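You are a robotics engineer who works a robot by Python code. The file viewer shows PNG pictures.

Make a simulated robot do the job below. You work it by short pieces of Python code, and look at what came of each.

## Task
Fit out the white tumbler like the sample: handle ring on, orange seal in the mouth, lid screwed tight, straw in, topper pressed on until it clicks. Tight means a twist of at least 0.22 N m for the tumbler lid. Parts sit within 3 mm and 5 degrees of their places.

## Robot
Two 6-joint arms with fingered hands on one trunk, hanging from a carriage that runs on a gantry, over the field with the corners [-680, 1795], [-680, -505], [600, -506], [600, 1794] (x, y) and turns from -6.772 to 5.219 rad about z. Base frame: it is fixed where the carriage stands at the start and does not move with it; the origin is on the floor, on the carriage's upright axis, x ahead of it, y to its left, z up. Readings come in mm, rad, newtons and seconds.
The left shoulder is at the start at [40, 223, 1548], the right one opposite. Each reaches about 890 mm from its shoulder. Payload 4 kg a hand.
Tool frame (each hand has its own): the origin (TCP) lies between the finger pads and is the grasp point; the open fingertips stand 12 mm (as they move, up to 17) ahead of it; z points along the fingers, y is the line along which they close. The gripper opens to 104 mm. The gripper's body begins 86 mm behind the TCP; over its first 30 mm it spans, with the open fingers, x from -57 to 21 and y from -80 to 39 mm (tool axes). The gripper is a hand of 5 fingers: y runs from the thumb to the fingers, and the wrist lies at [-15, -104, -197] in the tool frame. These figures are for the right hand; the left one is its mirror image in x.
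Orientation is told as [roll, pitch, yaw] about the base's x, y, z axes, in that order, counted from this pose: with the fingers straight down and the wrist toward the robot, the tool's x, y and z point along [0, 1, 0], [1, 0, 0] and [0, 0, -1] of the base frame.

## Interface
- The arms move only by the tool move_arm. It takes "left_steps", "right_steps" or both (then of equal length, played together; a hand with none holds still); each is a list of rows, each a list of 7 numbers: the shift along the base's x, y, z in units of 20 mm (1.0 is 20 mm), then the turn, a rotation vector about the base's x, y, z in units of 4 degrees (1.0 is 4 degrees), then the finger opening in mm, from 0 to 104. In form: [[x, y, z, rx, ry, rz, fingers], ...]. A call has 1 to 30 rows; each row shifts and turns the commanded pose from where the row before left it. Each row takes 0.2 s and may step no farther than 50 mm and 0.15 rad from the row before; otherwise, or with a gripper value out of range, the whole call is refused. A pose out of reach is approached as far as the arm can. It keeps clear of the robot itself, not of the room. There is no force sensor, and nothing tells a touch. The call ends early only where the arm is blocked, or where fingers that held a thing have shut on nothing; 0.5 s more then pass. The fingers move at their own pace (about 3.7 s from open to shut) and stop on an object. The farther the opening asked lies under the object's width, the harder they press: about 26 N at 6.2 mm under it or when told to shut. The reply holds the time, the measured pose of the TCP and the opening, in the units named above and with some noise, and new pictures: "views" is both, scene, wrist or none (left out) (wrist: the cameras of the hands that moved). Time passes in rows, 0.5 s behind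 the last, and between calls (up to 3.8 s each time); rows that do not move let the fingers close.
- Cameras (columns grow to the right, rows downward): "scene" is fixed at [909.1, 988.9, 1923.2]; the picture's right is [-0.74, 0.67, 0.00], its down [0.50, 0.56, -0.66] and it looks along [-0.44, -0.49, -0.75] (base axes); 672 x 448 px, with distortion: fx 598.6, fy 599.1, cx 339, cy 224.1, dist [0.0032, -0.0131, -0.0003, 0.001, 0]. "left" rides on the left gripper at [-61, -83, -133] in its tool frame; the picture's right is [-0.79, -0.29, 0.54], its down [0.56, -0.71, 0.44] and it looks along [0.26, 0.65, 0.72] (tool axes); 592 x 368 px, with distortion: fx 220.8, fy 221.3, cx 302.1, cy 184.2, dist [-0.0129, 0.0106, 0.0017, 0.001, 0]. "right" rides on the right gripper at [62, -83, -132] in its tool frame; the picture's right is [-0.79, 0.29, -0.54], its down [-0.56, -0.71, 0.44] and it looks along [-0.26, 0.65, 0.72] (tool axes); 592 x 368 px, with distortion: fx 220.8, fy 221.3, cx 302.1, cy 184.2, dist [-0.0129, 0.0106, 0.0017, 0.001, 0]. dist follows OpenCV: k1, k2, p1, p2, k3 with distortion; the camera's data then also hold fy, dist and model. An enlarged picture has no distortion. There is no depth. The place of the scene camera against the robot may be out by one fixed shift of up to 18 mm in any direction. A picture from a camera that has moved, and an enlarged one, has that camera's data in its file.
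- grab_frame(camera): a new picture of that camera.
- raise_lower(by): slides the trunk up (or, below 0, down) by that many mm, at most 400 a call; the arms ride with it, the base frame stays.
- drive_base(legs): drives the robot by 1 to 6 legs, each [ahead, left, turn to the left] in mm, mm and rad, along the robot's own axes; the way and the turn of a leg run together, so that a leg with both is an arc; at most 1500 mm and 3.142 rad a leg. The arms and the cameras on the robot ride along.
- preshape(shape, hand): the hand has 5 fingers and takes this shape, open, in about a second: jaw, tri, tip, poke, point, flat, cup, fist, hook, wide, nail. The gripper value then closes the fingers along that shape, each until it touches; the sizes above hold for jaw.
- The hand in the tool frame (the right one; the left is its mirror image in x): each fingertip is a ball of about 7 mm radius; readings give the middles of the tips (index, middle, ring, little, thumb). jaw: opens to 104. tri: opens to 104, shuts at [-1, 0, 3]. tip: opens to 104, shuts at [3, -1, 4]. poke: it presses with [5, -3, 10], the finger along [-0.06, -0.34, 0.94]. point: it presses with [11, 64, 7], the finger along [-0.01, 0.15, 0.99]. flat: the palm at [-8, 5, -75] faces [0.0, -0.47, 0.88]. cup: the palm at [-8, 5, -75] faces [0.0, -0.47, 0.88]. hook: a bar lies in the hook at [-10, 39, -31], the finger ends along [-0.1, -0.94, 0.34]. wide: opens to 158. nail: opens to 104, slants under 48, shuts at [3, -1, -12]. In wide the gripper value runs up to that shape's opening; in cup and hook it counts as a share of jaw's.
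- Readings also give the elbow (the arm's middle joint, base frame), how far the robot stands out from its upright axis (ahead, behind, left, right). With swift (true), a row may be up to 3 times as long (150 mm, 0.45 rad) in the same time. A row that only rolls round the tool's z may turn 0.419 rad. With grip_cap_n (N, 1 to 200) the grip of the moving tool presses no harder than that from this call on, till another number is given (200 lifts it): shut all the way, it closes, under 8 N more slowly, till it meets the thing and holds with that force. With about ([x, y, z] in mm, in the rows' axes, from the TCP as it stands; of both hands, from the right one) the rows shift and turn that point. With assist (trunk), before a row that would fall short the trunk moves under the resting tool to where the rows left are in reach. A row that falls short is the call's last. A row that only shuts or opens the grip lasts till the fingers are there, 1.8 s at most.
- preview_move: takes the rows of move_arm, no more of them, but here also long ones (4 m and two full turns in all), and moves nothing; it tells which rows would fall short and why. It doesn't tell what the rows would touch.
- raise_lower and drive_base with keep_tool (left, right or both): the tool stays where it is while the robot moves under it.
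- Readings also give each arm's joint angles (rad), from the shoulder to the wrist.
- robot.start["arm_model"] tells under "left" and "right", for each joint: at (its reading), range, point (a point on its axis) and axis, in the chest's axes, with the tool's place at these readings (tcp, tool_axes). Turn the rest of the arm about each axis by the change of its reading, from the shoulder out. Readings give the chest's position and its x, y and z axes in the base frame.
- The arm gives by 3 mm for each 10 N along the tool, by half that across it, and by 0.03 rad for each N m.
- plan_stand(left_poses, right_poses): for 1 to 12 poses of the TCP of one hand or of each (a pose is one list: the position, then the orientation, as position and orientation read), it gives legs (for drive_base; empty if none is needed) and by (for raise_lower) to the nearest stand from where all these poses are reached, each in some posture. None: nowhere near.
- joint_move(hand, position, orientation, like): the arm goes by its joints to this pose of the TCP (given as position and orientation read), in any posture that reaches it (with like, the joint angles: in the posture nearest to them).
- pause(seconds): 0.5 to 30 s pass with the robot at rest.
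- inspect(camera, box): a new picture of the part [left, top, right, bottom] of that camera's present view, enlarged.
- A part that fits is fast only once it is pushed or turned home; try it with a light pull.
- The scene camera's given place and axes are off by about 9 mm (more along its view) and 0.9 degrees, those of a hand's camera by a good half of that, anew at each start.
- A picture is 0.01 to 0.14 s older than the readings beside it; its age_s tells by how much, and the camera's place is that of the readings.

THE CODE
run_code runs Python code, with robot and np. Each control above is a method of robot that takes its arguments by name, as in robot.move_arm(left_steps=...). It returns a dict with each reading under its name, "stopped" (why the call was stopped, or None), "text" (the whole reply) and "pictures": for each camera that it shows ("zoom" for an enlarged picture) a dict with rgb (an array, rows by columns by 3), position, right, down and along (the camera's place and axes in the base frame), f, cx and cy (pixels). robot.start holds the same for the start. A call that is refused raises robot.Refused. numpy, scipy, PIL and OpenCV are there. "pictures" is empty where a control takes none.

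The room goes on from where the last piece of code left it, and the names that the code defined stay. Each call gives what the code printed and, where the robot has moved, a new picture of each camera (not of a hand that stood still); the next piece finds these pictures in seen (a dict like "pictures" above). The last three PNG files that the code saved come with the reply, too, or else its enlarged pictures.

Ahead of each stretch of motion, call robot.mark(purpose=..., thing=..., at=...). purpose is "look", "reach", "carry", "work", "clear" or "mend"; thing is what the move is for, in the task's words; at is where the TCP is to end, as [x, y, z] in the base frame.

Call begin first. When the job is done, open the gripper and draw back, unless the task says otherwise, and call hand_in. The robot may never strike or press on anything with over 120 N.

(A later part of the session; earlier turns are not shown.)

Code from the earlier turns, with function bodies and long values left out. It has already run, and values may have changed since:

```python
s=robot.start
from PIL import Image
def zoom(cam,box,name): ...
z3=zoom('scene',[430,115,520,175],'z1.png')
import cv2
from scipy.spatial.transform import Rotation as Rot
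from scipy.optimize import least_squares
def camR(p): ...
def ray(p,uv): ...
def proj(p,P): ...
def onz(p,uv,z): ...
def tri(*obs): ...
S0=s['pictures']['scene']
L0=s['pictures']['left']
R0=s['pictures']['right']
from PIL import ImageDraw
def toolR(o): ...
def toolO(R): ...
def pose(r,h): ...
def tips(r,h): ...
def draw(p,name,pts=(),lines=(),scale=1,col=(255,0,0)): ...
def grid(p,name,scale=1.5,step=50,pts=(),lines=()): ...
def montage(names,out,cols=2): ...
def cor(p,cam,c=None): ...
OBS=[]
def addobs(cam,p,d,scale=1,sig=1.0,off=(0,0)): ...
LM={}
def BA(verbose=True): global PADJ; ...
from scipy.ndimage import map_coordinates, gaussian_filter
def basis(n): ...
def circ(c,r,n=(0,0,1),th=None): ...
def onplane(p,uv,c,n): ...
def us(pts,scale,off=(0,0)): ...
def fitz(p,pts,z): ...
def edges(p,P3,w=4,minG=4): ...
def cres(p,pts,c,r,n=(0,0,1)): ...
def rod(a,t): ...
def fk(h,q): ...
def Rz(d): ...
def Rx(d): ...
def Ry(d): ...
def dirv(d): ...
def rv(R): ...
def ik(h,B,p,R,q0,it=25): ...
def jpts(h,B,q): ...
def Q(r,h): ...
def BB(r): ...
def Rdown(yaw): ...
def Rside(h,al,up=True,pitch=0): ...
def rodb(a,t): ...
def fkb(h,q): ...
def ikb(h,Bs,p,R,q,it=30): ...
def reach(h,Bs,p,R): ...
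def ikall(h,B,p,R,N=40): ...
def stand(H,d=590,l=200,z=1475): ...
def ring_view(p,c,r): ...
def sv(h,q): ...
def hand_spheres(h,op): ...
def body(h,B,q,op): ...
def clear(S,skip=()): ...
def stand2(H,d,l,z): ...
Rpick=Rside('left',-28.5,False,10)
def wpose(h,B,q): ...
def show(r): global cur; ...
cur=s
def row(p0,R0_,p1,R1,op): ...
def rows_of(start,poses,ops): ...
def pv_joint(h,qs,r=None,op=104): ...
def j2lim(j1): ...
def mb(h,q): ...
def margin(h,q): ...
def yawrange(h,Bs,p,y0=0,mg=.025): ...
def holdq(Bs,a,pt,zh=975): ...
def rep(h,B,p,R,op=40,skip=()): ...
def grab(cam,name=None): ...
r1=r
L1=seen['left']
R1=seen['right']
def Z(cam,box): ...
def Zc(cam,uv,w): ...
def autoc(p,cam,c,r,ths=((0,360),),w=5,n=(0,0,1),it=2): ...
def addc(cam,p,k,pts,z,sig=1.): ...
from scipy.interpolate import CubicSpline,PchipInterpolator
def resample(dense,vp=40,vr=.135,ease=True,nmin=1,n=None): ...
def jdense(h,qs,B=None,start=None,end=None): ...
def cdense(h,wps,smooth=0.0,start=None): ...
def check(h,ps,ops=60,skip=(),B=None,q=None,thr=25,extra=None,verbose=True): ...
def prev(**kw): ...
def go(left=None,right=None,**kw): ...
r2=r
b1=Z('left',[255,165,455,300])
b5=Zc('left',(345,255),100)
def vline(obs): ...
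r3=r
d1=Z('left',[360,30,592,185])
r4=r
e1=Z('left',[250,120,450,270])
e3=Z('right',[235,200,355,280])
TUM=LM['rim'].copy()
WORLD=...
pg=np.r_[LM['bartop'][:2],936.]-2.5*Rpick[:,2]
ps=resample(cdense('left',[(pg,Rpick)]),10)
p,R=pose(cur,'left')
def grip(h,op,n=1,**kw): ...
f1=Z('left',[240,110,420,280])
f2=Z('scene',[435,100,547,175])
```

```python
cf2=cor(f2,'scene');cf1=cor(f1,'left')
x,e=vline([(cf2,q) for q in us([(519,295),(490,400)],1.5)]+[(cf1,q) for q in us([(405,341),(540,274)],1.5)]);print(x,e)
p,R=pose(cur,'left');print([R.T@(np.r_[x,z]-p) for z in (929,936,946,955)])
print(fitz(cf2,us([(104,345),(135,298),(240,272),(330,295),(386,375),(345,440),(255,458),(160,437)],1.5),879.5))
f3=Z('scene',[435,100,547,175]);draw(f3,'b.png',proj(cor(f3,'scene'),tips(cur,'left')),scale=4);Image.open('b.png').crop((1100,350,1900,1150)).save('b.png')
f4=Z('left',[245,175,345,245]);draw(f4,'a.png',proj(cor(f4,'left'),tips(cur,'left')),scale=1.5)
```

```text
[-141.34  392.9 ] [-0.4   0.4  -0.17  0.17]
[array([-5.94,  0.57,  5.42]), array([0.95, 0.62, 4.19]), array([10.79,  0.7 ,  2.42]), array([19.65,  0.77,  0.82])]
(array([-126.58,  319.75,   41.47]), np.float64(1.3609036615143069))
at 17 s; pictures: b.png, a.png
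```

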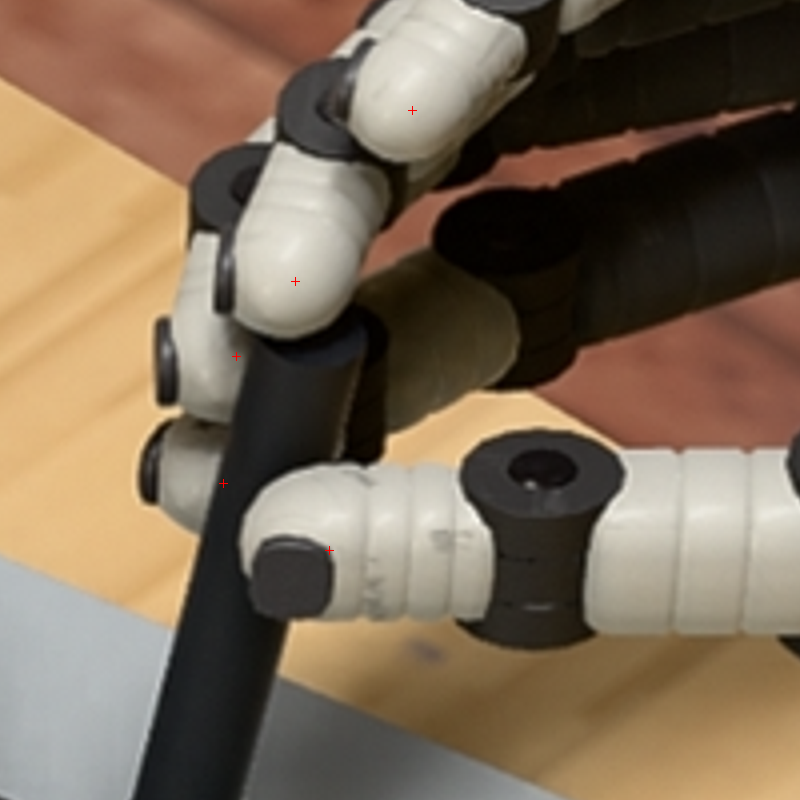

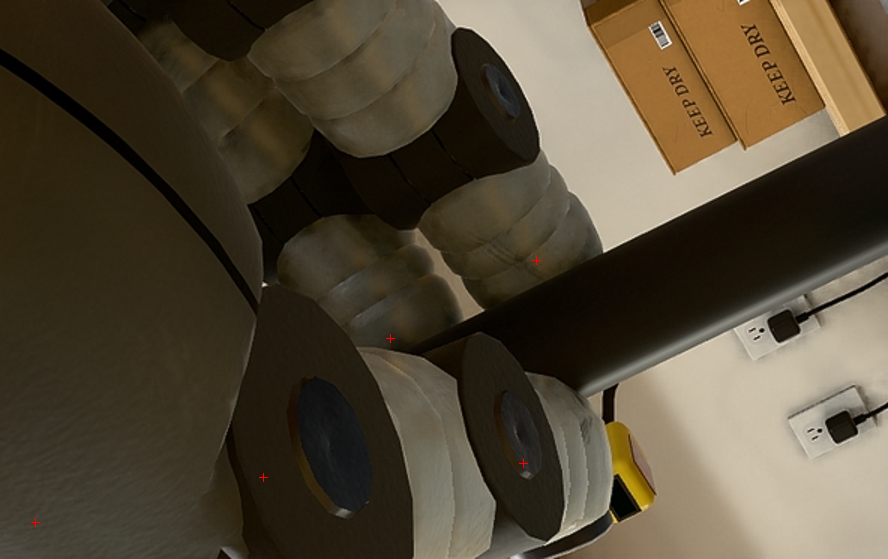

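```python
p,R=pose(cur,'left')
ringT=R.T@(np.array([-126.8,319.7,879.5])-p);ringN=R.T@np.array([0,0,1.]);barT=R.T@(np.r_[x,879.5]-p)   # ringN: towards the side that goes down
def align(a,b):
    a=a/np.linalg.norm(a);b=np.array(b,float)/np.linalg.norm(b);w=np.cross(a,b);n=np.linalg.norm(w)
    return np.eye(3) if n<1e-9 else rod(w/n,np.arctan2(n,a@b))
def ringpose(zface,hh=177,xy=None):
    R=Rside('left',hh-230,True,-10);R=align(R@ringN,[0,0,-1])@R
    d=R@(barT-ringT);R=Rz(hh-np.degrees(np.arctan2(d[1],d[0])))@R
    return np.r_[TUM[:2] if xy is None else xy,zface]-R@ringT,R
ex=np.c_[circ(ringT-6*ringN,37,ringN)[::6],np.full(13,8)]
WORLD.pop('bar');WORLD.pop('ring')
pa,Ra=ringpose(TUM[2]+22);print(pa,ringT,ringN)
B=BB(cur)
qa=ik('left',B,pa,Ra,[.3,.3,1,2.3,-.85,-.5])[0];print(qa)
print(rep('left',B,*ringpose(TUM[2]-31),12))
q1=ik('left',B,p+[15,0,45],R,Q(cur,'left'))[0];print(q1)
qb=ik('left',B,pa+[-70,35,25],Ra,qa)[0];print(qb)
D=jdense('left',[q1,qb,qa]);ps=resample(D,40,.135);print(len(ps));check('left',ps,10,extra=ex,thr=45)
print([round((p+R@ringT)[2]) for p,R in ps])
```

```text
[ 371.51  341.55 1025.26] [-46.63  57.38  61.42] [ 0.98  0.01 -0.18]
[ 0.21  0.31  1.18  2.27 -0.74 -0.29]
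[ 0.35  0.28  0.78  2.39 -0.94 -0.54] sv 0.14 m 0.48 {}
[-0.89  1.17  1.42  2.76 -1.53  2.31]
[ 0.02  0.49  1.41  2.44 -0.69 -0.25]
29
0 [-142.  398.  955.] [-0.79  1.06  1.31  2.62 -1.62  2.36] e0.000 dq0.08 sv0.25 m0.24 {'table': 25}
1 [-127.  398.  978.] [-0.89  1.17  1.42  2.76 -1.51  2.3 ] e0.000 dq0.13 sv0.23 m0.10 {}
2 [-114.  406.  968.] [-0.88  1.16  1.42  2.75 -1.44  2.2 ] e0.000 dq0.10 sv0.23 m0.11 {'table': 26}
3 [-101.  412.  963.] [-0.86  1.15  1.42  2.75 -1.38  2.1 ] e0.000 dq0.10 sv0.24 m0.11 {'table': 13}
4 [-88. 418. 960.] [-0.84  1.14  1.42  2.74 -1.33  1.99] e0.000 dq0.11 sv0.24 m0.12 {'table': 4}
5 [-75. 422. 957.] [-0.81  1.12  1.42  2.74 -1.29  1.89] e0.000 dq0.11 sv0.24 m0.12 {'table': -3, 'lid': 41, 'straw': 42}
6 [-62. 426. 956.] [-0.79  1.1   1.42  2.73 -1.24  1.78] e0.000 dq0.11 sv0.25 m0.13 {'table': -7, 'lid': 32, 'straw': 34}
7 [-49. 429. 955.] [-0.76  1.08  1.42  2.72 -1.2   1.67] e0.000 dq0.11 sv0.25 m0.14 {'table': -8, 'lid': 29, 'straw': 28}
8 [-37. 432. 955.] [-0.73  1.06  1.42  2.72 -1.17  1.56] e0.000 dq0.11 sv0.26 m0.15 {'table': -8, 'lid': 31, 'straw': 23}
9 [-24. 434. 955.] [-0.7   1.04  1.42  2.71 -1.13  1.45] e0.000 dq0.11 sv0.26 m0.15 {'table': -6, 'lid': 38, 'straw': 18}
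10 [-11. 435. 956.] [-0.68  1.02  1.42  2.7  -1.1   1.34] e0.000 dq0.11 sv0.26 m0.16 {'table': -2, 'straw': 15}
11 [  2. 436. 957.] [-0.65  1.    1.42  2.69 -1.06  1.23] e0.000 dq0.11 sv0.27 m0.17 {'table': 4, 'straw': 13}
12 [ 15. 437. 958.] [-0.61  0.98  1.42  2.68 -1.03  1.11] e0.000 dq0.11 sv0.27 m0.18 {'table': 11, 'straw': 12}
13 [ 29. 437. 959.] [-0.58  0.96  1.42  2.67 -1.    1.  ] e0.000 dq0.11 sv0.28 m0.19 {'table': 20, 'straw': 13}
14 [ 43. 436. 961.] [-0.55  0.93  1.42  2.66 -0.97  0.89] e0.000 dq0.11 sv0.28 m0.20 {'table': 30, 'straw': 14}
15 [ 58. 435. 962.] [-0.51  0.91  1.42  2.65 -0.93  0.78] e0.000 dq0.11 sv0.29 m0.21 {'table': 29, 'straw': 15}
16 [ 74. 433. 964.] [-0.48  0.88  1.42  2.64 -0.9   0.67] e0.000 dq0.11 sv0.30 m0.22 {'table': 27, 'straw': 16}
17 [ 91. 431. 966.] [-0.44  0.85  1.42  2.63 -0.88  0.55] e0.000 dq0.11 sv0.30 m0.24 {'table': 26, 'straw': 18}
18 [109. 429. 969.] [-0.4   0.82  1.42  2.61 -0.85  0.44] e0.000 dq0.11 sv0.30 m0.25 {'table': 27, 'straw': 19}
19 [128. 426. 973.] [-0.35  0.79  1.42  2.6  -0.82  0.33] e0.000 dq0.11 sv0.31 m0.26 {'table': 30, 'straw': 22}
20 [149. 422. 978.] [-0.31  0.75  1.41  2.58 -0.79  0.22] e0.000 dq0.11 sv0.31 m0.28 {'table': 35, 'straw': 28}
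21 [172. 417. 984.] [-0.26  0.72  1.41  2.56 -0.76  0.1 ] e0.000 dq0.11 sv0.31 m0.30 {'table': 44, 'straw': 40}
22 [199. 411. 993.] [-0.2   0.67  1.41  2.54 -0.74 -0.  ] e0.000 dq0.11 sv0.30 m0.32 {}
23 [ 229.  403. 1005.] [-0.14  0.62  1.41  2.51 -0.72 -0.11] e0.000 dq0.11 sv0.29 m0.35 {}
24 [ 263.  393. 1023.] [-0.07  0.56  1.41  2.48 -0.7  -0.2 ] e0.000 dq0.09 sv0.27 m0.38 {'tum': 36}
25 [ 294.  380. 1044.] [ 0.    0.51  1.41  2.45 -0.69 -0.25] e0.000 dq0.07 sv0.26 m0.41 {'tum': 38}
26 [ 327.  367. 1053.] [ 0.08  0.43  1.36  2.39 -0.7  -0.27] e0.000 dq0.08 sv0.24 m0.47 {}
27 [ 357.  353. 1033.] [ 0.17  0.35  1.24  2.31 -0.73 -0.28] e0.000 dq0.12 sv0.22 m0.55 {'tum': 28}
28 [ 371.  342. 1025.] [ 0.21  0.31  1.18  2.27 -0.74 -0.28] e0.000 dq0.06 sv0.21 m0.51 {'tum': 19}
[899, 920, 905, 897, 892, 889, 889, 890, 893, 897, 903, 909, 916, 924, 933, 942, 952, 962, 972, 984, 996, 1010, 1026, 1047, 1072, 1099, 1112, 1090, 1082]
at 17 s; pictures: none, as the robot has not moved
```

```python
Dj=jdense('left',[qa]);U=np.linspace(0,1,len(Dj))
p0=pose(cur,'left')[0]
fp=PchipInterpolator([0,.04,.12,.3,.55,.8,1],[p0,p0+[14,0,36],[-70,402,1000],[40,412,1020],[180,405,1030],[300,372,1032],pa])
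fu=PchipInterpolator([0,.04,.12,.55,1],[0,0.003,.06,.56,1])
from scipy.spatial.transform import Slerp
sl=Slerp(U,Rot.from_matrix([d[1] for d in Dj]))
D=[(fp(u),sl(np.clip(fu(u),0,1)).as_matrix()) for u in np.linspace(0,1,200)]
ps=resample(D,28,.145);print(len(ps));check('left',ps,10,extra=ex,thr=45)
print([round((p+R@ringT)[2]) for p,R in ps]);prev(left=(ps[:30],0))
```

```text
26
0 [-141.  396.  949.] [-0.77  1.04  1.31  2.6  -1.62  2.35] e0.000 dq0.06 sv0.25 m0.26 {'table': 19}
1 [-129.  396.  974.] [-0.86  1.14  1.4   2.72 -1.54  2.32] e0.000 dq0.12 sv0.24 m0.14 {'table': 42}
2 [-106.  398.  988.] [-0.88  1.2   1.45  2.79 -1.48  2.27] e0.000 dq0.07 sv0.23 m0.07 {}
3 [-80. 401. 997.] [-0.86  1.22  1.49  2.83 -1.43  2.21] e0.000 dq0.06 sv0.22 m0.04 {}
4 [ -54.  404. 1004.] [-0.82  1.23  1.51  2.84 -1.38  2.14] e0.000 dq0.07 sv0.22 m0.02 {'lid': 41}
5 [ -27.  407. 1010.] [-0.78  1.22  1.53  2.84 -1.32  2.05] e0.000 dq0.09 sv0.22 m0.02 {'lid': 31}
6 [  -4.  409. 1014.] [-0.73  1.19  1.54  2.83 -1.28  1.96] e0.000 dq0.09 sv0.23 m0.03 {'lid': 25}
7 [  17.  411. 1017.] [-0.68  1.16  1.55  2.8  -1.23  1.87] e0.000 dq0.09 sv0.24 m0.06 {'lid': 25}
8 [  37.  412. 1020.] [-0.63  1.12  1.56  2.77 -1.19  1.78] e0.000 dq0.09 sv0.25 m0.09 {'lid': 30}
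9 [  57.  412. 1022.] [-0.57  1.08  1.56  2.74 -1.15  1.69] e0.000 dq0.09 sv0.26 m0.13 {}
10 [  76.  411. 1023.] [-0.52  1.03  1.56  2.69 -1.11  1.6 ] e0.000 dq0.09 sv0.27 m0.17 {}
11 [  95.  411. 1025.] [-0.47  0.98  1.56  2.65 -1.07  1.51] e0.000 dq0.09 sv0.29 m0.21 {}
12 [ 115.  410. 1027.] [-0.41  0.93  1.56  2.6  -1.04  1.41] e0.000 dq0.09 sv0.30 m0.26 {}
13 [ 135.  409. 1028.] [-0.36  0.88  1.55  2.55 -1.01  1.32] e0.000 dq0.10 sv0.31 m0.31 {}
14 [ 155.  407. 1029.] [-0.3   0.83  1.53  2.5  -0.98  1.22] e0.000 dq0.10 sv0.32 m0.36 {}
15 [ 176.  405. 1030.] [-0.25  0.78  1.51  2.45 -0.95  1.12] e0.000 dq0.10 sv0.32 m0.41 {}
16 [ 198.  403. 1030.] [-0.19  0.72  1.49  2.4  -0.93  1.01] e0.000 dq0.11 sv0.32 m0.46 {}
17 [ 220.  398. 1031.] [-0.13  0.66  1.47  2.35 -0.9   0.9 ] e0.000 dq0.11 sv0.31 m0.51 {}
18 [ 242.  392. 1031.] [-0.08  0.61  1.44  2.3  -0.88  0.78] e0.000 dq0.12 sv0.29 m0.56 {'tum': 42}
19 [ 264.  385. 1032.] [-0.03  0.55  1.42  2.26 -0.85  0.65] e0.000 dq0.13 sv0.28 m0.60 {'tum': 21}
20 [ 286.  377. 1032.] [ 0.02  0.5   1.39  2.23 -0.82  0.51] e0.000 dq0.14 sv0.26 m0.63 {'tum': 3}
21 [ 306.  370. 1032.] [ 0.06  0.45  1.35  2.22 -0.8   0.35] e0.000 dq0.15 sv0.25 m0.65 {'tum': -2}
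22 [ 326.  362. 1031.] [ 0.11  0.41  1.31  2.21 -0.78  0.19] e0.000 dq0.17 sv0.24 m0.61 {'tum': 4}
23 [ 345.  355. 1029.] [ 0.15  0.37  1.26  2.22 -0.76  0.01] e0.000 dq0.18 sv0.22 m0.57 {'tum': 10}
24 [ 363.  346. 1027.] [ 0.19  0.33  1.21  2.25 -0.75 -0.18] e0.000 dq0.19 sv0.21 m0.53 {'tum': 17}
25 [ 372.  342. 1025.] [ 0.21  0.31  1.18  2.27 -0.74 -0.29] e0.000 dq0.10 sv0.21 m0.51 {'tum': 19}
[893, 917, 930, 938, 944, 950, 955, 960, 966, 972, 979, 987, 995, 1004, 1013, 1021, 1030, 1039, 1047, 1055, 1063, 1070, 1075, 1079, 1081, 1082]
['every row is in reach']
at 17 s; pictures: scene
```

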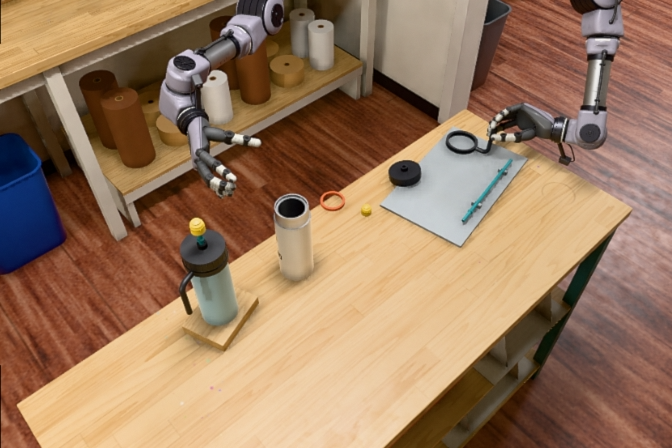

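```python
fp=PchipInterpolator([0,.04,.12,.3,.55,.8,1],[p0,p0+[14,0,36],[-70,404,994],[40,416,1017],[175,408,1035],[290,376,1040],pa])
fu=PchipInterpolator([0,.04,.12,.55,.8,1],[0,0.003,.07,.66,.93,1])
D=[(fp(u),sl(np.clip(fu(u),0,1)).as_matrix()) for u in np.linspace(0,1,200)]
ps=resample(D,28,.145);print(len(ps));check('left',ps,10,extra=ex,thr=30)
robot.mark(purpose='carry',thing='handle ring',at=ringpose(TUM[2]-31)[0].tolist())
r=go(left=(ps[:3],0));print(r['left_fingertips'])
p,R=pose(cur,'left')
f2=Zc('scene',proj(cor(S0,'scene'),p+R@ringT*.6)[0],112);draw(f2,'b.png',lines=[proj(cor(f2,'scene'),circ(p+R@ringT,41.4,R@ringN))],scale=1.5)
```

```text
28
0 [-142.  396.  949.] [-0.77  1.04  1.3   2.6  -1.62  2.35] e0.000 dq0.06 sv0.25 m0.26 {'table': 18}
1 [-130.  396.  973.] [-0.86  1.14  1.4   2.72 -1.54  2.32] e0.000 dq0.12 sv0.24 m0.15 {}
2 [-106.  398.  985.] [-0.86  1.18  1.44  2.77 -1.49  2.27] e0.000 dq0.06 sv0.23 m0.09 {}
3 [-80. 403. 992.] [-0.83  1.19  1.47  2.8  -1.44  2.2 ] e0.000 dq0.07 sv0.23 m0.07 {}
4 [-54. 406. 998.] [-0.8   1.19  1.49  2.81 -1.39  2.11] e0.000 dq0.09 sv0.23 m0.05 {}
5 [ -31.  409. 1004.] [-0.76  1.18  1.5   2.82 -1.34  2.01] e0.000 dq0.10 sv0.23 m0.05 {'lid': 25}
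6 [ -12.  412. 1008.] [-0.73  1.17  1.51  2.81 -1.29  1.91] e0.000 dq0.10 sv0.24 m0.05 {'lid': 20}
7 [   6.  414. 1011.] [-0.69  1.14  1.52  2.8  -1.25  1.81] e0.000 dq0.10 sv0.24 m0.06 {'lid': 21}
8 [  23.  416. 1014.] [-0.65  1.11  1.52  2.79 -1.21  1.71] e0.000 dq0.10 sv0.25 m0.07 {'lid': 27}
9 [  40.  416. 1017.] [-0.61  1.08  1.53  2.77 -1.17  1.6 ] e0.000 dq0.10 sv0.26 m0.09 {}
10 [  56.  416. 1020.] [-0.57  1.05  1.53  2.75 -1.14  1.5 ] e0.000 dq0.10 sv0.27 m0.11 {}
11 [  72.  415. 1022.] [-0.53  1.01  1.53  2.73 -1.1   1.39] e0.000 dq0.10 sv0.28 m0.14 {}
12 [  87.  415. 1025.] [-0.49  0.98  1.53  2.7  -1.06  1.29] e0.000 dq0.11 sv0.29 m0.16 {}
13 [ 103.  414. 1027.] [-0.44  0.94  1.53  2.68 -1.03  1.18] e0.000 dq0.11 sv0.29 m0.19 {}
14 [ 119.  413. 1029.] [-0.4   0.9   1.53  2.65 -1.    1.07] e0.000 dq0.11 sv0.30 m0.21 {}
15 [ 135.  412. 1031.] [-0.36  0.86  1.52  2.62 -0.96  0.96] e0.000 dq0.11 sv0.31 m0.24 {}
16 [ 152.  410. 1033.] [-0.31  0.82  1.51  2.59 -0.94  0.85] e0.000 dq0.11 sv0.32 m0.27 {}
17 [ 170.  409. 1035.] [-0.27  0.78  1.5   2.56 -0.91  0.74] e0.000 dq0.11 sv0.32 m0.30 {}
18 [ 188.  406. 1036.] [-0.22  0.74  1.48  2.53 -0.88  0.62] e0.000 dq0.12 sv0.32 m0.33 {}
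19 [ 206.  403. 1037.] [-0.18  0.7   1.47  2.51 -0.85  0.5 ] e0.000 dq0.12 sv0.32 m0.36 {}
20 [ 223.  398. 1038.] [-0.14  0.66  1.45  2.49 -0.83  0.37] e0.000 dq0.13 sv0.31 m0.38 {}
21 [ 241.  393. 1039.] [-0.1   0.62  1.44  2.47 -0.8   0.24] e0.000 dq0.13 sv0.30 m0.40 {}
22 [ 261.  386. 1040.] [-0.06  0.57  1.42  2.44 -0.77  0.11] e0.000 dq0.13 sv0.28 m0.42 {}
23 [ 285.  378. 1040.] [-0.    0.51  1.4   2.4  -0.74 -0.01] e0.000 dq0.12 sv0.27 m0.46 {}
24 [ 311.  368. 1039.] [ 0.05  0.45  1.36  2.35 -0.73 -0.1 ] e0.000 dq0.08 sv0.25 m0.51 {'tum': 27}
25 [ 336.  358. 1035.] [ 0.11  0.39  1.3   2.31 -0.73 -0.18] e0.000 dq0.09 sv0.23 m0.55 {'tum': 26}
26 [ 360.  347. 1029.] [ 0.18  0.33  1.23  2.28 -0.73 -0.26] e0.000 dq0.08 sv0.22 m0.53 {'tum': 23}
27 [ 372.  342. 1025.] [ 0.21  0.31  1.18  2.27 -0.74 -0.29] e0.000 dq0.05 sv0.21 m0.51 {'tum': 19}
stopped: None t 18.5 base [-137.4  -24.6   16.9 1425.8]
left [-105.4, 397.0, 987.3] [1.437, 0.07, -2.056] open 3.1 [-0.89  1.2   1.46  2.79 -1.47  2.25]
right [473.0, 222.6, 1115.8] [1.36, 0.002, 0.501] open 103.9 [ 0.67 -0.17  1.06  1.15 -1.09  0.16]
 err left [ 0.11 -1.45  2.62] [ 0.32 -0.03  0.17]
[[-6.4, 9.9, 5.1], [10.4, 10.9, 3.7], [26.5, 3.4, 0.8], [44.1, 4.7, -11.9], [0.3, -10.0, 1.9]]
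at 18 s; pictures: scene, left, b.png
```

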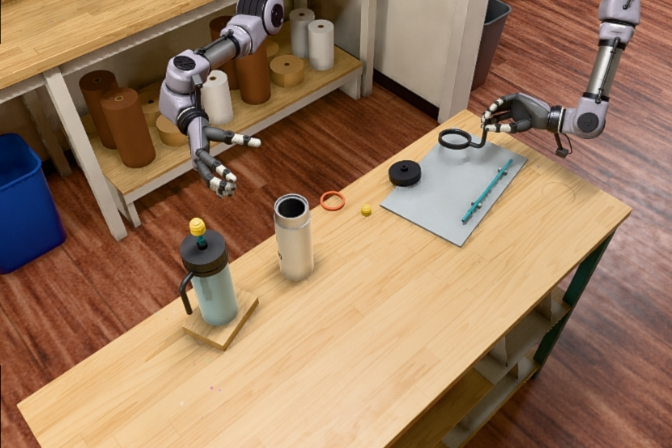

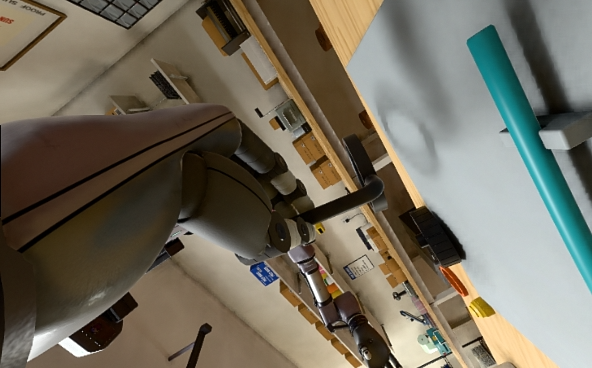

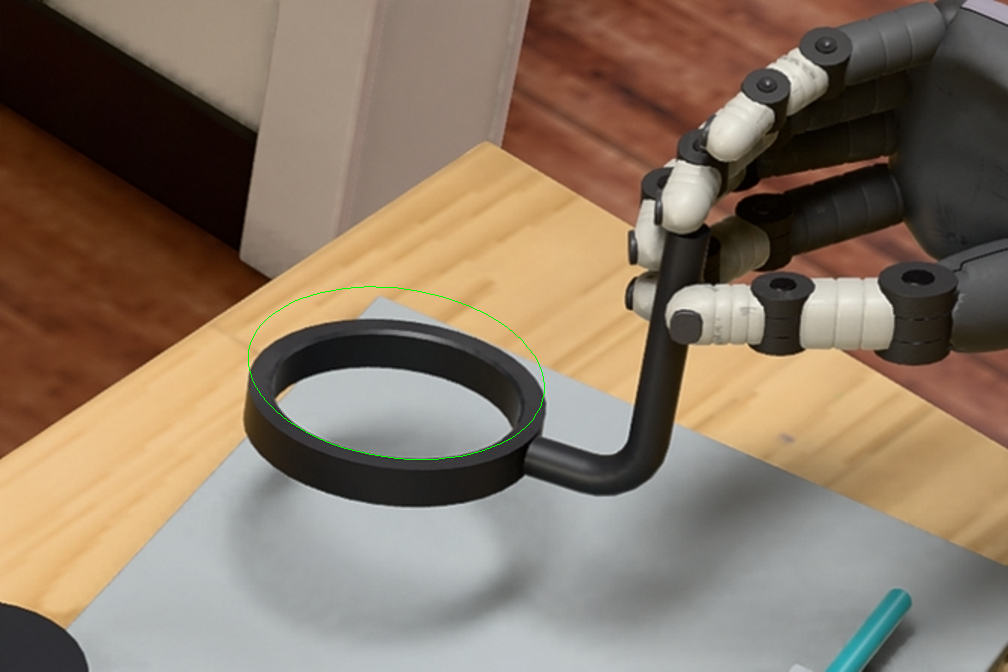

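```python
from scipy.spatial import cKDTree
def revolve(prof,n=96):
    th=np.linspace(0,2*np.pi,n+1);return np.array([np.c_[r*np.cos(th),r*np.sin(th),np.full(n+1,z)] for r,z in prof])
def tube(path,r,n=32):
    path=np.array(path,float);T=np.gradient(path,axis=0);T/=np.linalg.norm(T,axis=1)[:,None];th=np.linspace(0,2*np.pi,n+1);y=np.array([0,1.,0])
    G=[c+r*(np.outer(np.cos(th),y)+np.outer(np.sin(th),np.cross(t,y))) for c,t in zip(path,T)]
    return np.array([np.tile(path[0],(n+1,1))]+G+[np.tile(path[-1],(n+1,1))])
def mkmodel(grids,step=.7):
    pts=[]
    for G in grids:
        for a,b in zip(G[:-1],G[1:]):
            m=int(np.linalg.norm(a-b,axis=1).max()/step)+1
            for u in np.linspace(0,1,m+1):
                c=a*(1-u)+b*u;pts+= [c] if 0<u<1 else [c[:-1]*(1-w)+c[1:]*w for w in (0,.25,.5,.75)]
    return dict(g=grids,p=np.vstack(pts))
def fproj(p,P):
    c=(P-p['position'])@camR(p);return np.stack([p['cx']+p['f']*c[...,0]/c[...,2],p['cy']+p.get('fy',p['f'])*c[...,1]/c[...,2]],-1)
def silmask(p,M,t,R,ss=3):
    h,w=p['rgb'].shape[:2];m=np.zeros((h*ss,w*ss),np.uint8)
    for G in M['g']:
        uv=np.round(((fproj(p,G@R.T+t)+.5)*ss-.5)*16).astype(np.int32)
        Qd=np.stack([uv[:-1,:-1],uv[:-1,1:],uv[1:,1:],uv[1:,:-1]],2).reshape(-1,4,2)
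        for q in Qd: cv2.fillConvexPoly(m,q,255,8,4)
    return m
def silpts(p,M,t,R,step=4):
    ss=3;m=silmask(p,M,t,R,ss);W=M['p']@R.T+t;uv=fproj(p,W);tree=cKDTree(uv);h,w=p['rgb'].shape[:2]
    mb_=cv2.GaussianBlur(m.astype(np.float32),(0,0),5);gy,gx=np.gradient(mb_);I=[];N=[];C=[]
    for c in cv2.findContours(m,cv2.RETR_LIST,cv2.CHAIN_APPROX_NONE)[0]:
        if len(c)<40: continue
        c=c[::step*ss,0];n=-np.c_[gx[c[:,1],c[:,0]],gy[c[:,1],c[:,0]]];n/=np.linalg.norm(n,axis=1)[:,None]+1e-9
        q=(c+.5)/ss-.5;ok=(q[:,0]>8)&(q[:,0]<w-9)&(q[:,1]>8)&(q[:,1]<h-9)
        I+=list(tree.query(q[ok])[1]);N+=list(n[ok]);C+=list(q[ok])
    return M['p'][I],np.array(C),np.array(N)
def feat(p,kind):
    a=p['rgb'].astype(float);r,g,b=a[...,0],a[...,1],a[...,2]
    f={'dark':lambda:-60*np.log(a.max(2)+12),'orange':lambda:200*(r-g)/(r+g+20),'teal':lambda:100*(g+b-2*r)/(r+g+b+20),'yellow':lambda:150*(g-b)/(g+b+20)}[kind]()
    return gaussian_filter(f,.7)
def fitmodel(views,M,t,R,kind,ws=(20,10,5,3),prior=(20,.3),free=None,name=None,minG=4,masks=None,scale=1.25):
    t0,R0_=np.array(t,float),R.copy();t=t0.copy();F=[feat(p,kind) for p in views]
    pr=np.r_[[prior[0]]*3,[prior[1]]*3] if len(prior)==2 else np.array(prior)
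    for w in ws:
        data=[]
        for k,(p,f) in enumerate(zip(views,F)):
            X,C,N=silpts(p,M,t,R);ss=np.arange(-w-1,w+1.01,.25);L=C[:,None]+N[:,None]*ss[None,:,None]
            v=map_coordinates(f,[L[...,1],L[...,0]],order=1,mode='nearest');g=v[:,:-8]-v[:,8:];i=g.argmax(1);ok=(g.max(1)>minG)&(i>0)&(i<g.shape[1]-1)
            if masks and masks[k]: ok&=masks[k](X,C)
            d=ss[i+4];data.append((p,X[ok],N[ok],(fproj(p,X@R.T+t)+N*d[:,None])[ok]))
        def res(x):
            R2=cv2.Rodrigues(x[3:])[0]@R
            return np.concatenate([((fproj(p,X@R2.T+t+x[:3])-E)*N).sum(1) for p,X,N,E in data]+[np.r_[t+x[:3]-t0,rv(R2@R0_.T)]/pr])
        f=least_squares(res,np.zeros(6),loss='cauchy',f_scale=max(.7,w/5),x_scale=[1,1,1,.02,.02,.02],diff_step=None);t=t+f.x[:3];R=cv2.Rodrigues(f.x[3:])[0]@R
    sd=np.sqrt(np.diag(np.linalg.pinv(f.jac.T@f.jac)))
    print('fit n',[len(d[1]) for d in data],'med',round(np.median(np.abs(f.fun)),2),'t',t,'axis',R[:,2].round(4).tolist(),'tilt',round(np.degrees(np.arccos(abs(R[2,2]))),2),'sd',sd[:3],np.degrees(sd[3:]))
    if name: overlay(views,[(M,t,R)],name,scale)
    return t,R
def overlay(views,items,name,scale=1.25):
    ns=[]
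    for k,p in enumerate(views):
        im=Image.fromarray(p['rgb']).resize((int(p['rgb'].shape[1]*scale),int(p['rgb'].shape[0]*scale)),Image.BICUBIC);d=ImageDraw.Draw(im)
        for (M,t,R),col in zip(items,[(0,255,0),(255,0,255),(0,255,255)]):
            for u,v in (silpts(p,M,t,R,3)[1]+.5)*scale-.5: d.point((round(u),round(v)),fill=col)
        im.save(f'_o{k}.png');ns.append(f'_o{k}.png')
    montage(ns,name,min(2,len(ns)))
# ring model: origin at the centre of the face that goes down, z along the bar, x towards the handle
arc=[(74.5-12+12*np.sin(a),0,-6+12-12*np.cos(a)) for a in np.linspace(0,np.pi/2,7)]
RING=mkmodel([revolve([(41.5,0),(35.2,0),(34,-1.2),(34,-12),(41.5,-12),(41.5,0)]),tube([(40,0,-6),(61,0,-6)]+arc+[(74.5,0,8),(74.5,0,75.6)],5.8)])
tR,RR=fitmodel([cor(z3,'scene'),cor(b5,'left'),cor(d1,'left'),cor(e1,'left')],RING,LM['ringc'],Rz(100.3),'dark',name='a.png',scale=1)
p,R=pose(cur,'left');ex_=(barT-ringT)/np.linalg.norm(barT-ringT);RT=np.c_[ex_,np.cross(ringN,ex_),ringN]
f1=Z('left',[280,120,440,235]);f2=Zc('scene',proj(cor(S0,'scene'),p+R@ringT*.6)[0],112)
t,Rr=fitmodel([cor(f2,'scene'),cor(f1,'left')],RING,p+R@ringT,R@RT,'dark',ws=(25,20,10,5,3),name='b.png')
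print('in tool',R.T@(t-p),np.degrees(rv(R.T@Rr@RT.T)),[R.T@(t+Rr@[74.5,0,z]-p) for z in (50,56,66,75)])
```

```text
fit n [359, 428, 209, 97] med 1.05 t [-129.48  319.37  880.14] axis [0.0046, 0.0049, 1.0] tilt 0.38 sd [0.06 0.06 0.06] [0.04 0.07 0.07]
fit n [282, 199] med 0.73 t [-77.1  328.44 927.12] axis [-0.1218, -0.1358, 0.9832] tilt 10.51 sd [0.14 0.1  0.06] [0.08 0.09 0.11]
in tool [-48.6   51.55  64.06] [4.47 0.24 5.01] [array([-3.05,  3.17,  3.77]), array([2.82, 3.82, 2.71]), array([12.6 ,  4.89,  0.95]), array([21.41,  5.86, -0.64])]
at 18 s; pictures: a.png, b.png
```

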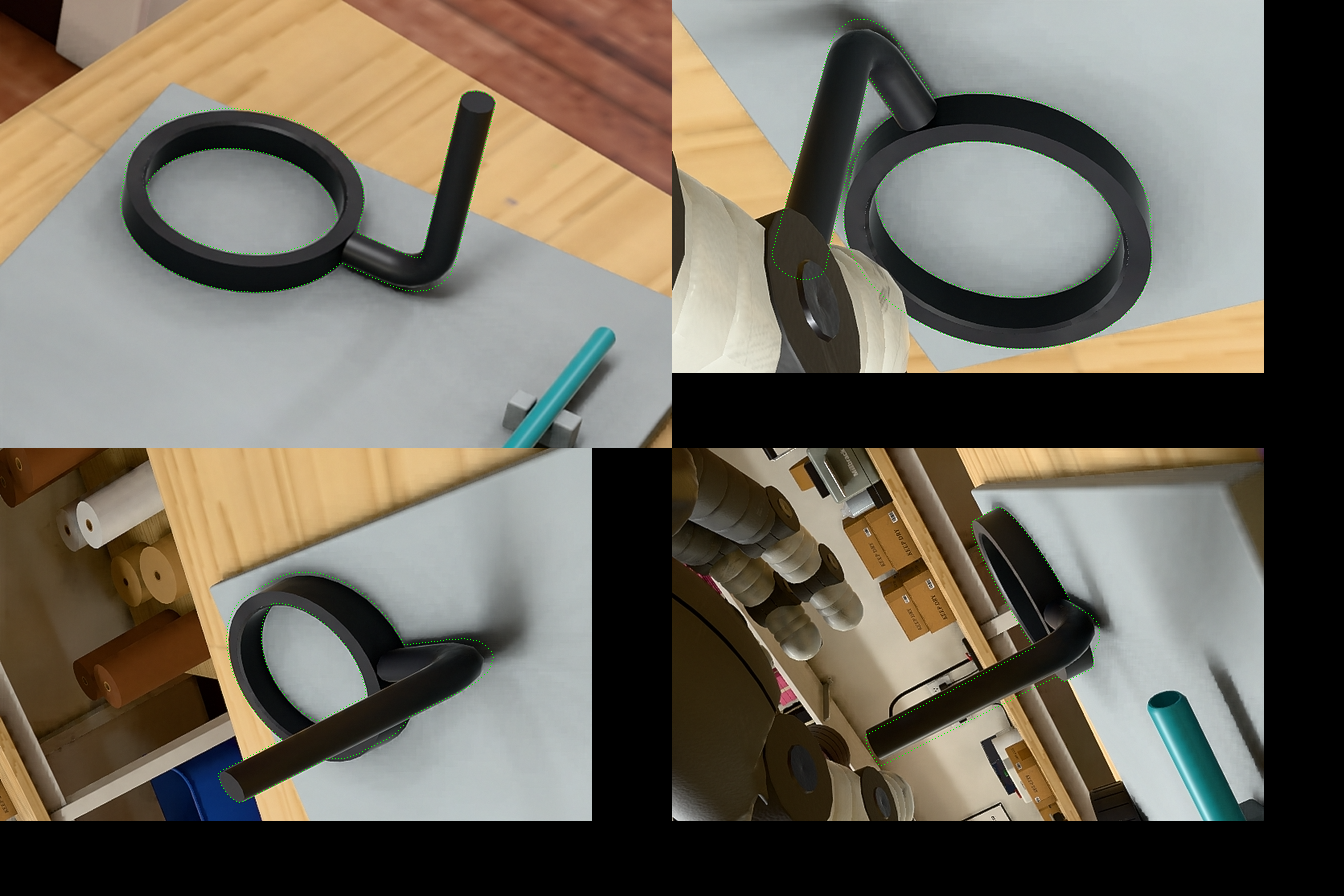

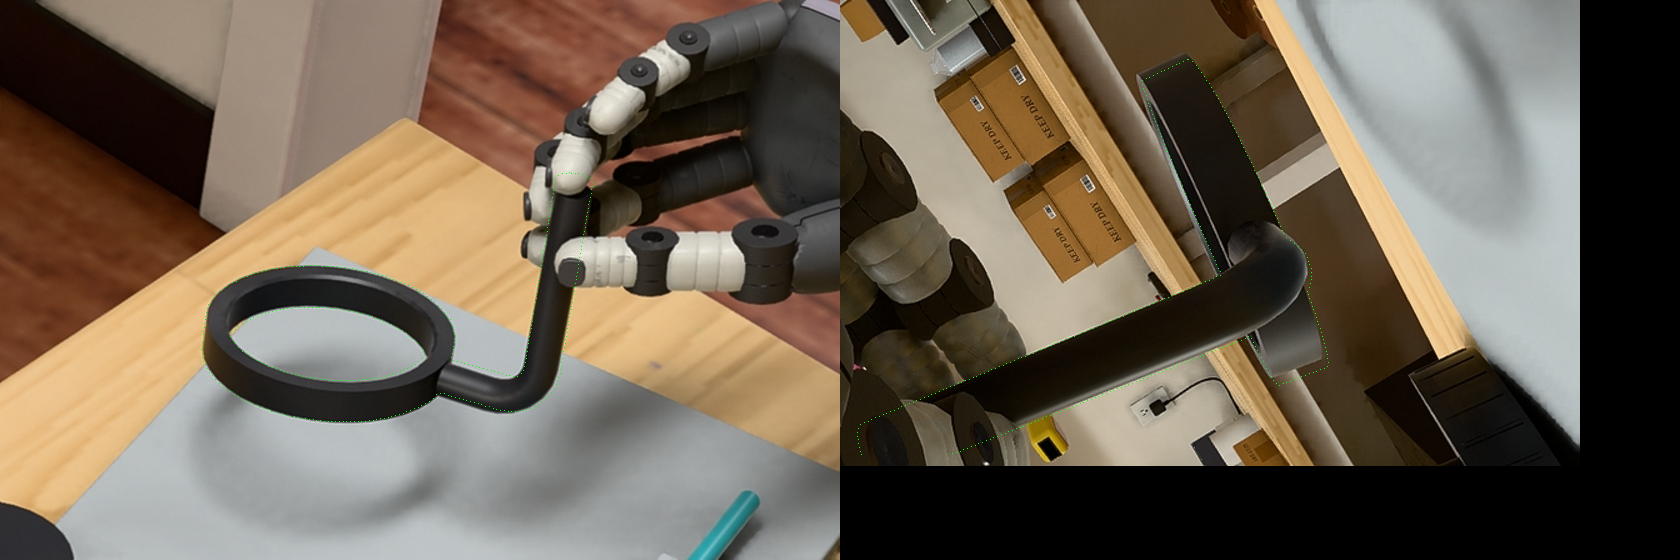

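```python
def mkring(bx=74.1,br=5.55,bend=14,ro=41.45,ri=33.9,hh=12):
    arc=[(bx-bend+bend*np.sin(a),0,-hh/2+bend-bend*np.cos(a)) for a in np.linspace(0,np.pi/2,7)]
    return mkmodel([revolve([(ro,0),(ri+1.2,0),(ri,-1.2),(ri,-hh),(ro,-hh),(ro,0)]),tube([(40,0,-hh/2),(bx-bend-3,0,-hh/2)]+arc+[(bx,0,bend-3),(bx,0,75.2)],br)])
RING=mkring()
tR,RR=fitmodel([cor(z3,'scene'),cor(b5,'left'),cor(d1,'left'),cor(e1,'left')],RING,LM['ringc'],Rz(100.3),'dark',ws=(6,4,3),name='a.png',scale=1)
G=Rz(5.5)
V=[cor(f2,'scene'),cor(f1,'left')];mk=[lambda X,C:X[:,2]<40]*2
t,Rr=fitmodel(V,RING,p+R@G@ringT,R@G@RT,'dark',ws=(10,8,5,3),name='b.png',masks=mk)
print('in tool',R.T@(t-p),np.degrees(rv(R.T@Rr@RT.T)),[R.T@(t+Rr@[74.1,0,z]-p) for z in (50,56,66,75)])
for v in V:
    t_,R_=fitmodel([v],RING,t,Rr,'dark',ws=(5,3,3),masks=mk);print('  in tool',R.T@(t_-p),np.degrees(rv(R.T@R_@RT.T)))
```

```text
fit n [386, 433, 245, 88] med 0.97 t [-129.22  319.83  880.56] axis [0.0064, 0.0058, 1.0] tilt 0.5 sd [0.05 0.06 0.06] [0.04 0.06 0.06]
fit n [248, 156] med 0.49 t [-77.13 328.57 927.15] axis [-0.1219, -0.1357, 0.9832] tilt 10.51 sd [0.13 0.08 0.06] [0.07 0.1  0.11]
in tool [-48.59  51.44  63.98] [4.49 0.25 5.01] [array([-3.03,  3.37,  3.94]), array([2.84, 4.02, 2.88]), array([12.62,  5.09,  1.11]), array([21.43,  6.06, -0.48])]
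fit n [271] med 0.37 t [-85.01 323.56 919.19] axis [-0.1232, -0.1137, 0.9859] tilt 9.65 sd [1.77 1.17 1.79] [0.19 0.12 0.27]
  in tool [-56.51  60.08  60.36] [3.56 0.83 4.04]
fit n [171] med 0.23 t [-74.31 314.   924.49] axis [-0.1267, -0.125, 0.984] tilt 10.25 sd [0.31 0.96 0.18] [0.09 0.13 0.26]
  in tool [-49.18  63.16  73.43] [0.6  0.56 5.28]
at 18 s; pictures: a.png, b.png
```

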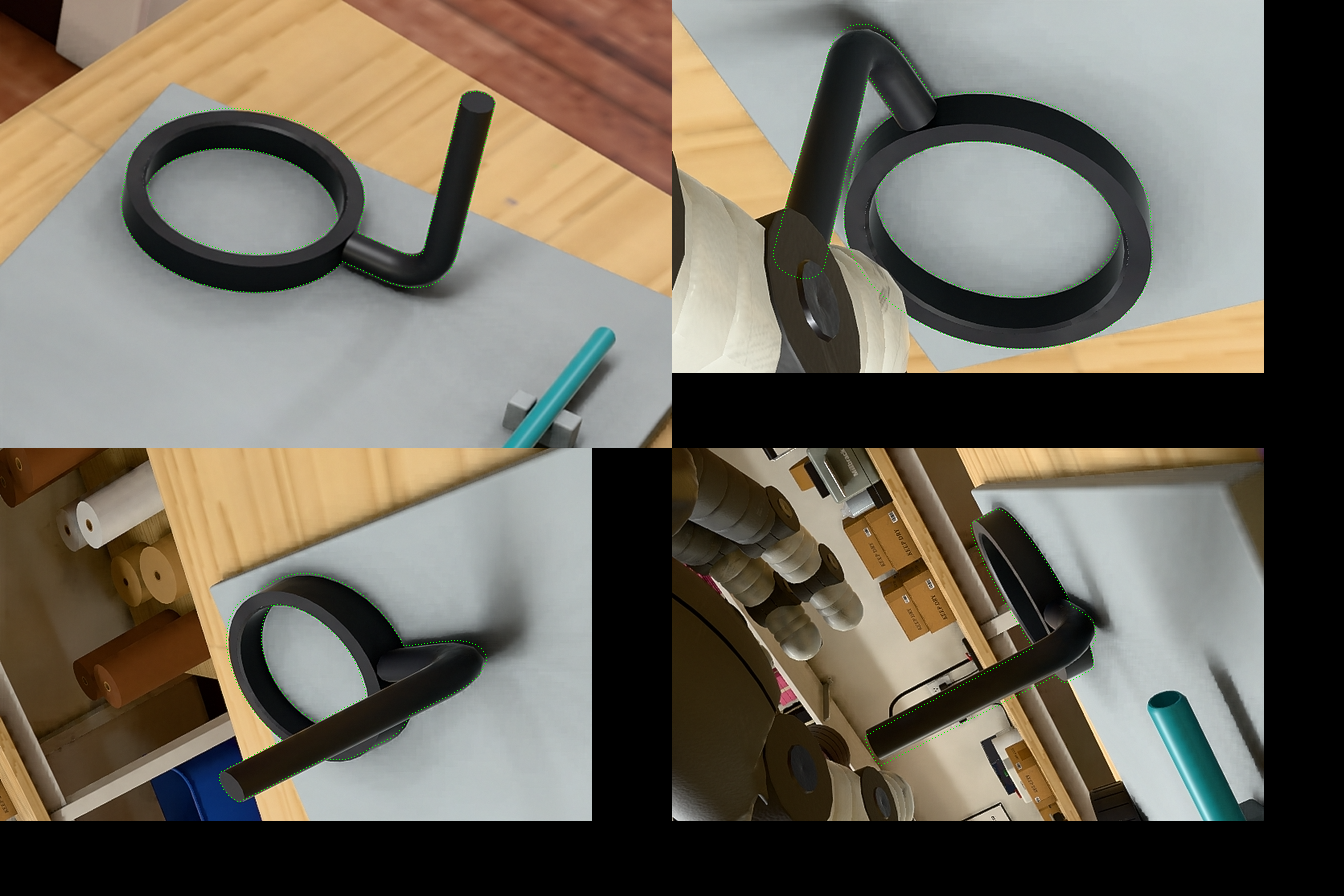

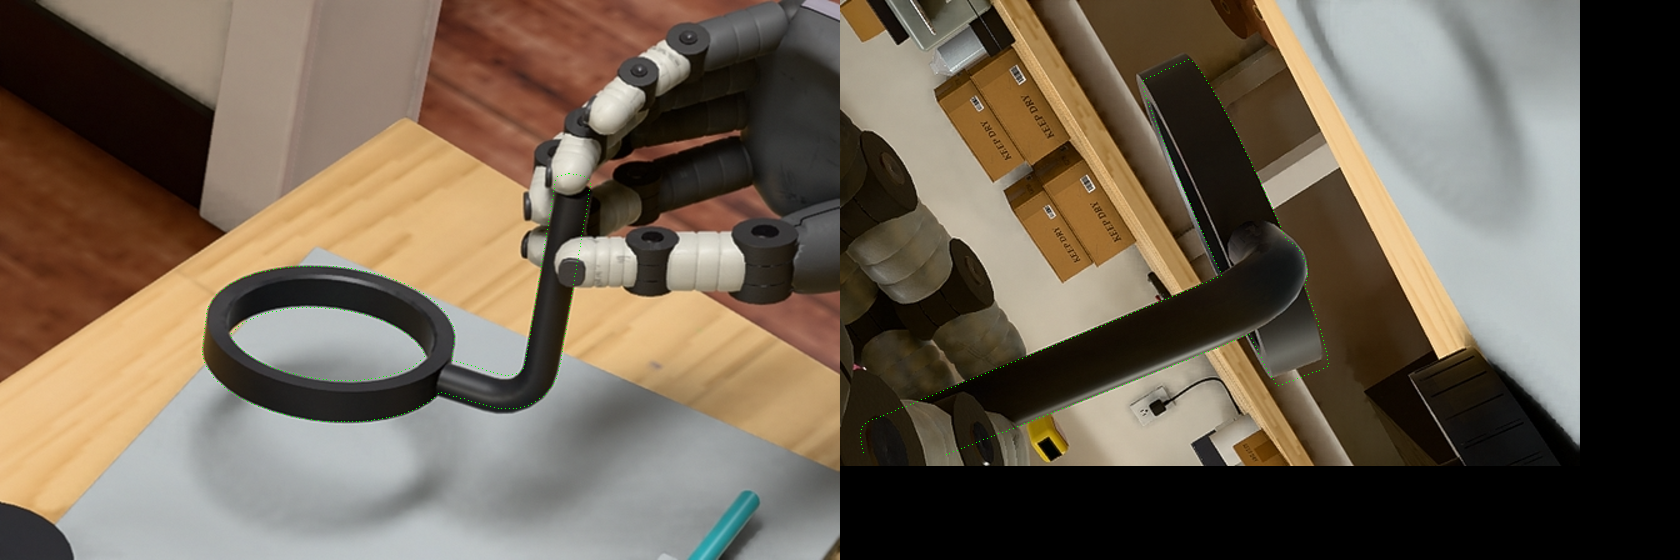

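```python
def camT(r,h,pic):
    p,R=pose(r,h);return R.T@(pic['position']-p),R.T@camR(pic)
CT={}
for h,lst in (('left',[(s,L0),(r1,L1),(r2,b1),(r3,d1),(r4,e1)]),('right',[(s,R0),(r1,R1),(r4,e3)])):
    T=[camT(r_,h,pc) for r_,pc in lst];print([t[0] for t in T]);CT[h]=T[0]
def toolfrom(pic,h):
    R=camR(pic)@CT[h][1].T;return pic['position']-R@CT[h][0],R
print(camT(cur,'left',f1)[0],camT(cur,'left',seen['left'])[0],toolfrom(f1,'left')[0],cur['left_position'],wpose('left',BB(cur),Q(cur,'left'))[0])
g=robot.grab_frame(camera='left');print(g['text'],g['taken'],toolfrom(g['pictures']['left'],'left')[0])
```

```text
[array([ -62.65,  -83.67, -134.08]), array([ -63.17,  -83.23, -133.63]), array([ -61.49,  -83.26, -131.56]), array([ -61.76,  -82.29, -131.22]), array([ -61.26,  -81.37, -132.7 ])]
[array([  61.8 ,  -81.68, -132.34]), array([  61.89,  -82.58, -133.8 ]), array([  61.57,  -83.31, -133.2 ])]
[ -61.3   -79.42 -133.37] [ -61.3   -79.42 -133.37] [-106.77  392.82  988.75] [-105.4, 397.0, 987.3] [-106.35  396.67  987.04]
taken  [-106.77  392.82  988.75]
at 18 s; pictures: none, as the robot has not moved
```

```python
for r_,pc in [(s,L0),(r1,L1),(r2,b1),(r3,d1),(r4,e1),(cur,f1)]:
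    t_,R_=camT(r_,'left',pc);p_,Rt=pose(r_,'left');pf,Rf=wpose('left',BB(r_),Q(r_,'left'))
    print(t_,np.degrees(rv(R_@CT['left'][1].T)),'world diff',Rt@(t_-[-61,-83,-133]),'fk-read',pf-p_,np.degrees(rv(Rf@Rt.T)),pc['age_s'])
f3=Zc('scene',proj(cor(S0,'scene'),p)[0],112)
pt,Rt=toolfrom(f1,'left');T2=f1['position']-Rt@[-61.5,-83,-133]+np.array(cur['left_fingertips'])@Rt.T
draw(f3,'a.png',proj(cor(f3,'scene'),tips(cur,'left')),[[q-[1,0],q+[1,0],q,q-[0,1],q+[0,1]] for q in proj(cor(f3,'scene'),T2)],scale=4);Image.open('a.png').crop((1000,300,1800,1100)).save('a.png')
f5=Z('left',[330,0,592,180]);draw(f5,'b.png',proj(cor(f5,'left'),[LM['M_b'],LM['strawtip']]),scale=1.5)
```

```text
[ -62.65  -83.67 -134.08] [0. 0. 0.] world diff [-0.67 -1.65  1.08] fk-read [-0.51  0.44 -0.7 ] [-0.14 -0.   -0.02] 0.051
[ -63.17  -83.23 -133.63] [-0.06  0.12 -0.07] world diff [ 0.41 -2.14  0.63] fk-read [ 0.83 -1.63 -0.53] [-0.03 -0.2  -0.02] 0.027
[ -61.49  -83.26 -131.56] [ 0.1   0.18 -0.04] world diff [ 0.71 -1.18 -0.7 ] fk-read [-0.14 -0.09 -0.4 ] [-0.06  0.04 -0.05] 0.021
[ -61.76  -82.29 -131.22] [0.03 0.07 0.  ] world diff [ 1.09 -1.41 -1.04] fk-read [ 0.24 -0.42 -0.94] [ 0.07  0.01 -0.  ] 0.028
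[ -61.26  -81.37 -132.7 ] [-0.11 -0.06 -0.03] world diff [-0.56 -1.55 -0.31] fk-read [-0.6   0.34  0.82] [-0.02  0.25 -0.1 ] 0.036
[ -61.3   -79.42 -133.37] [0.02 0.22 0.02] world diff [-2.01 -2.95 -0.5 ] fk-read [-0.95 -0.33 -0.26] [-0.08  0.    0.03] 0.026
at 18 s; pictures: a.png, b.png
```

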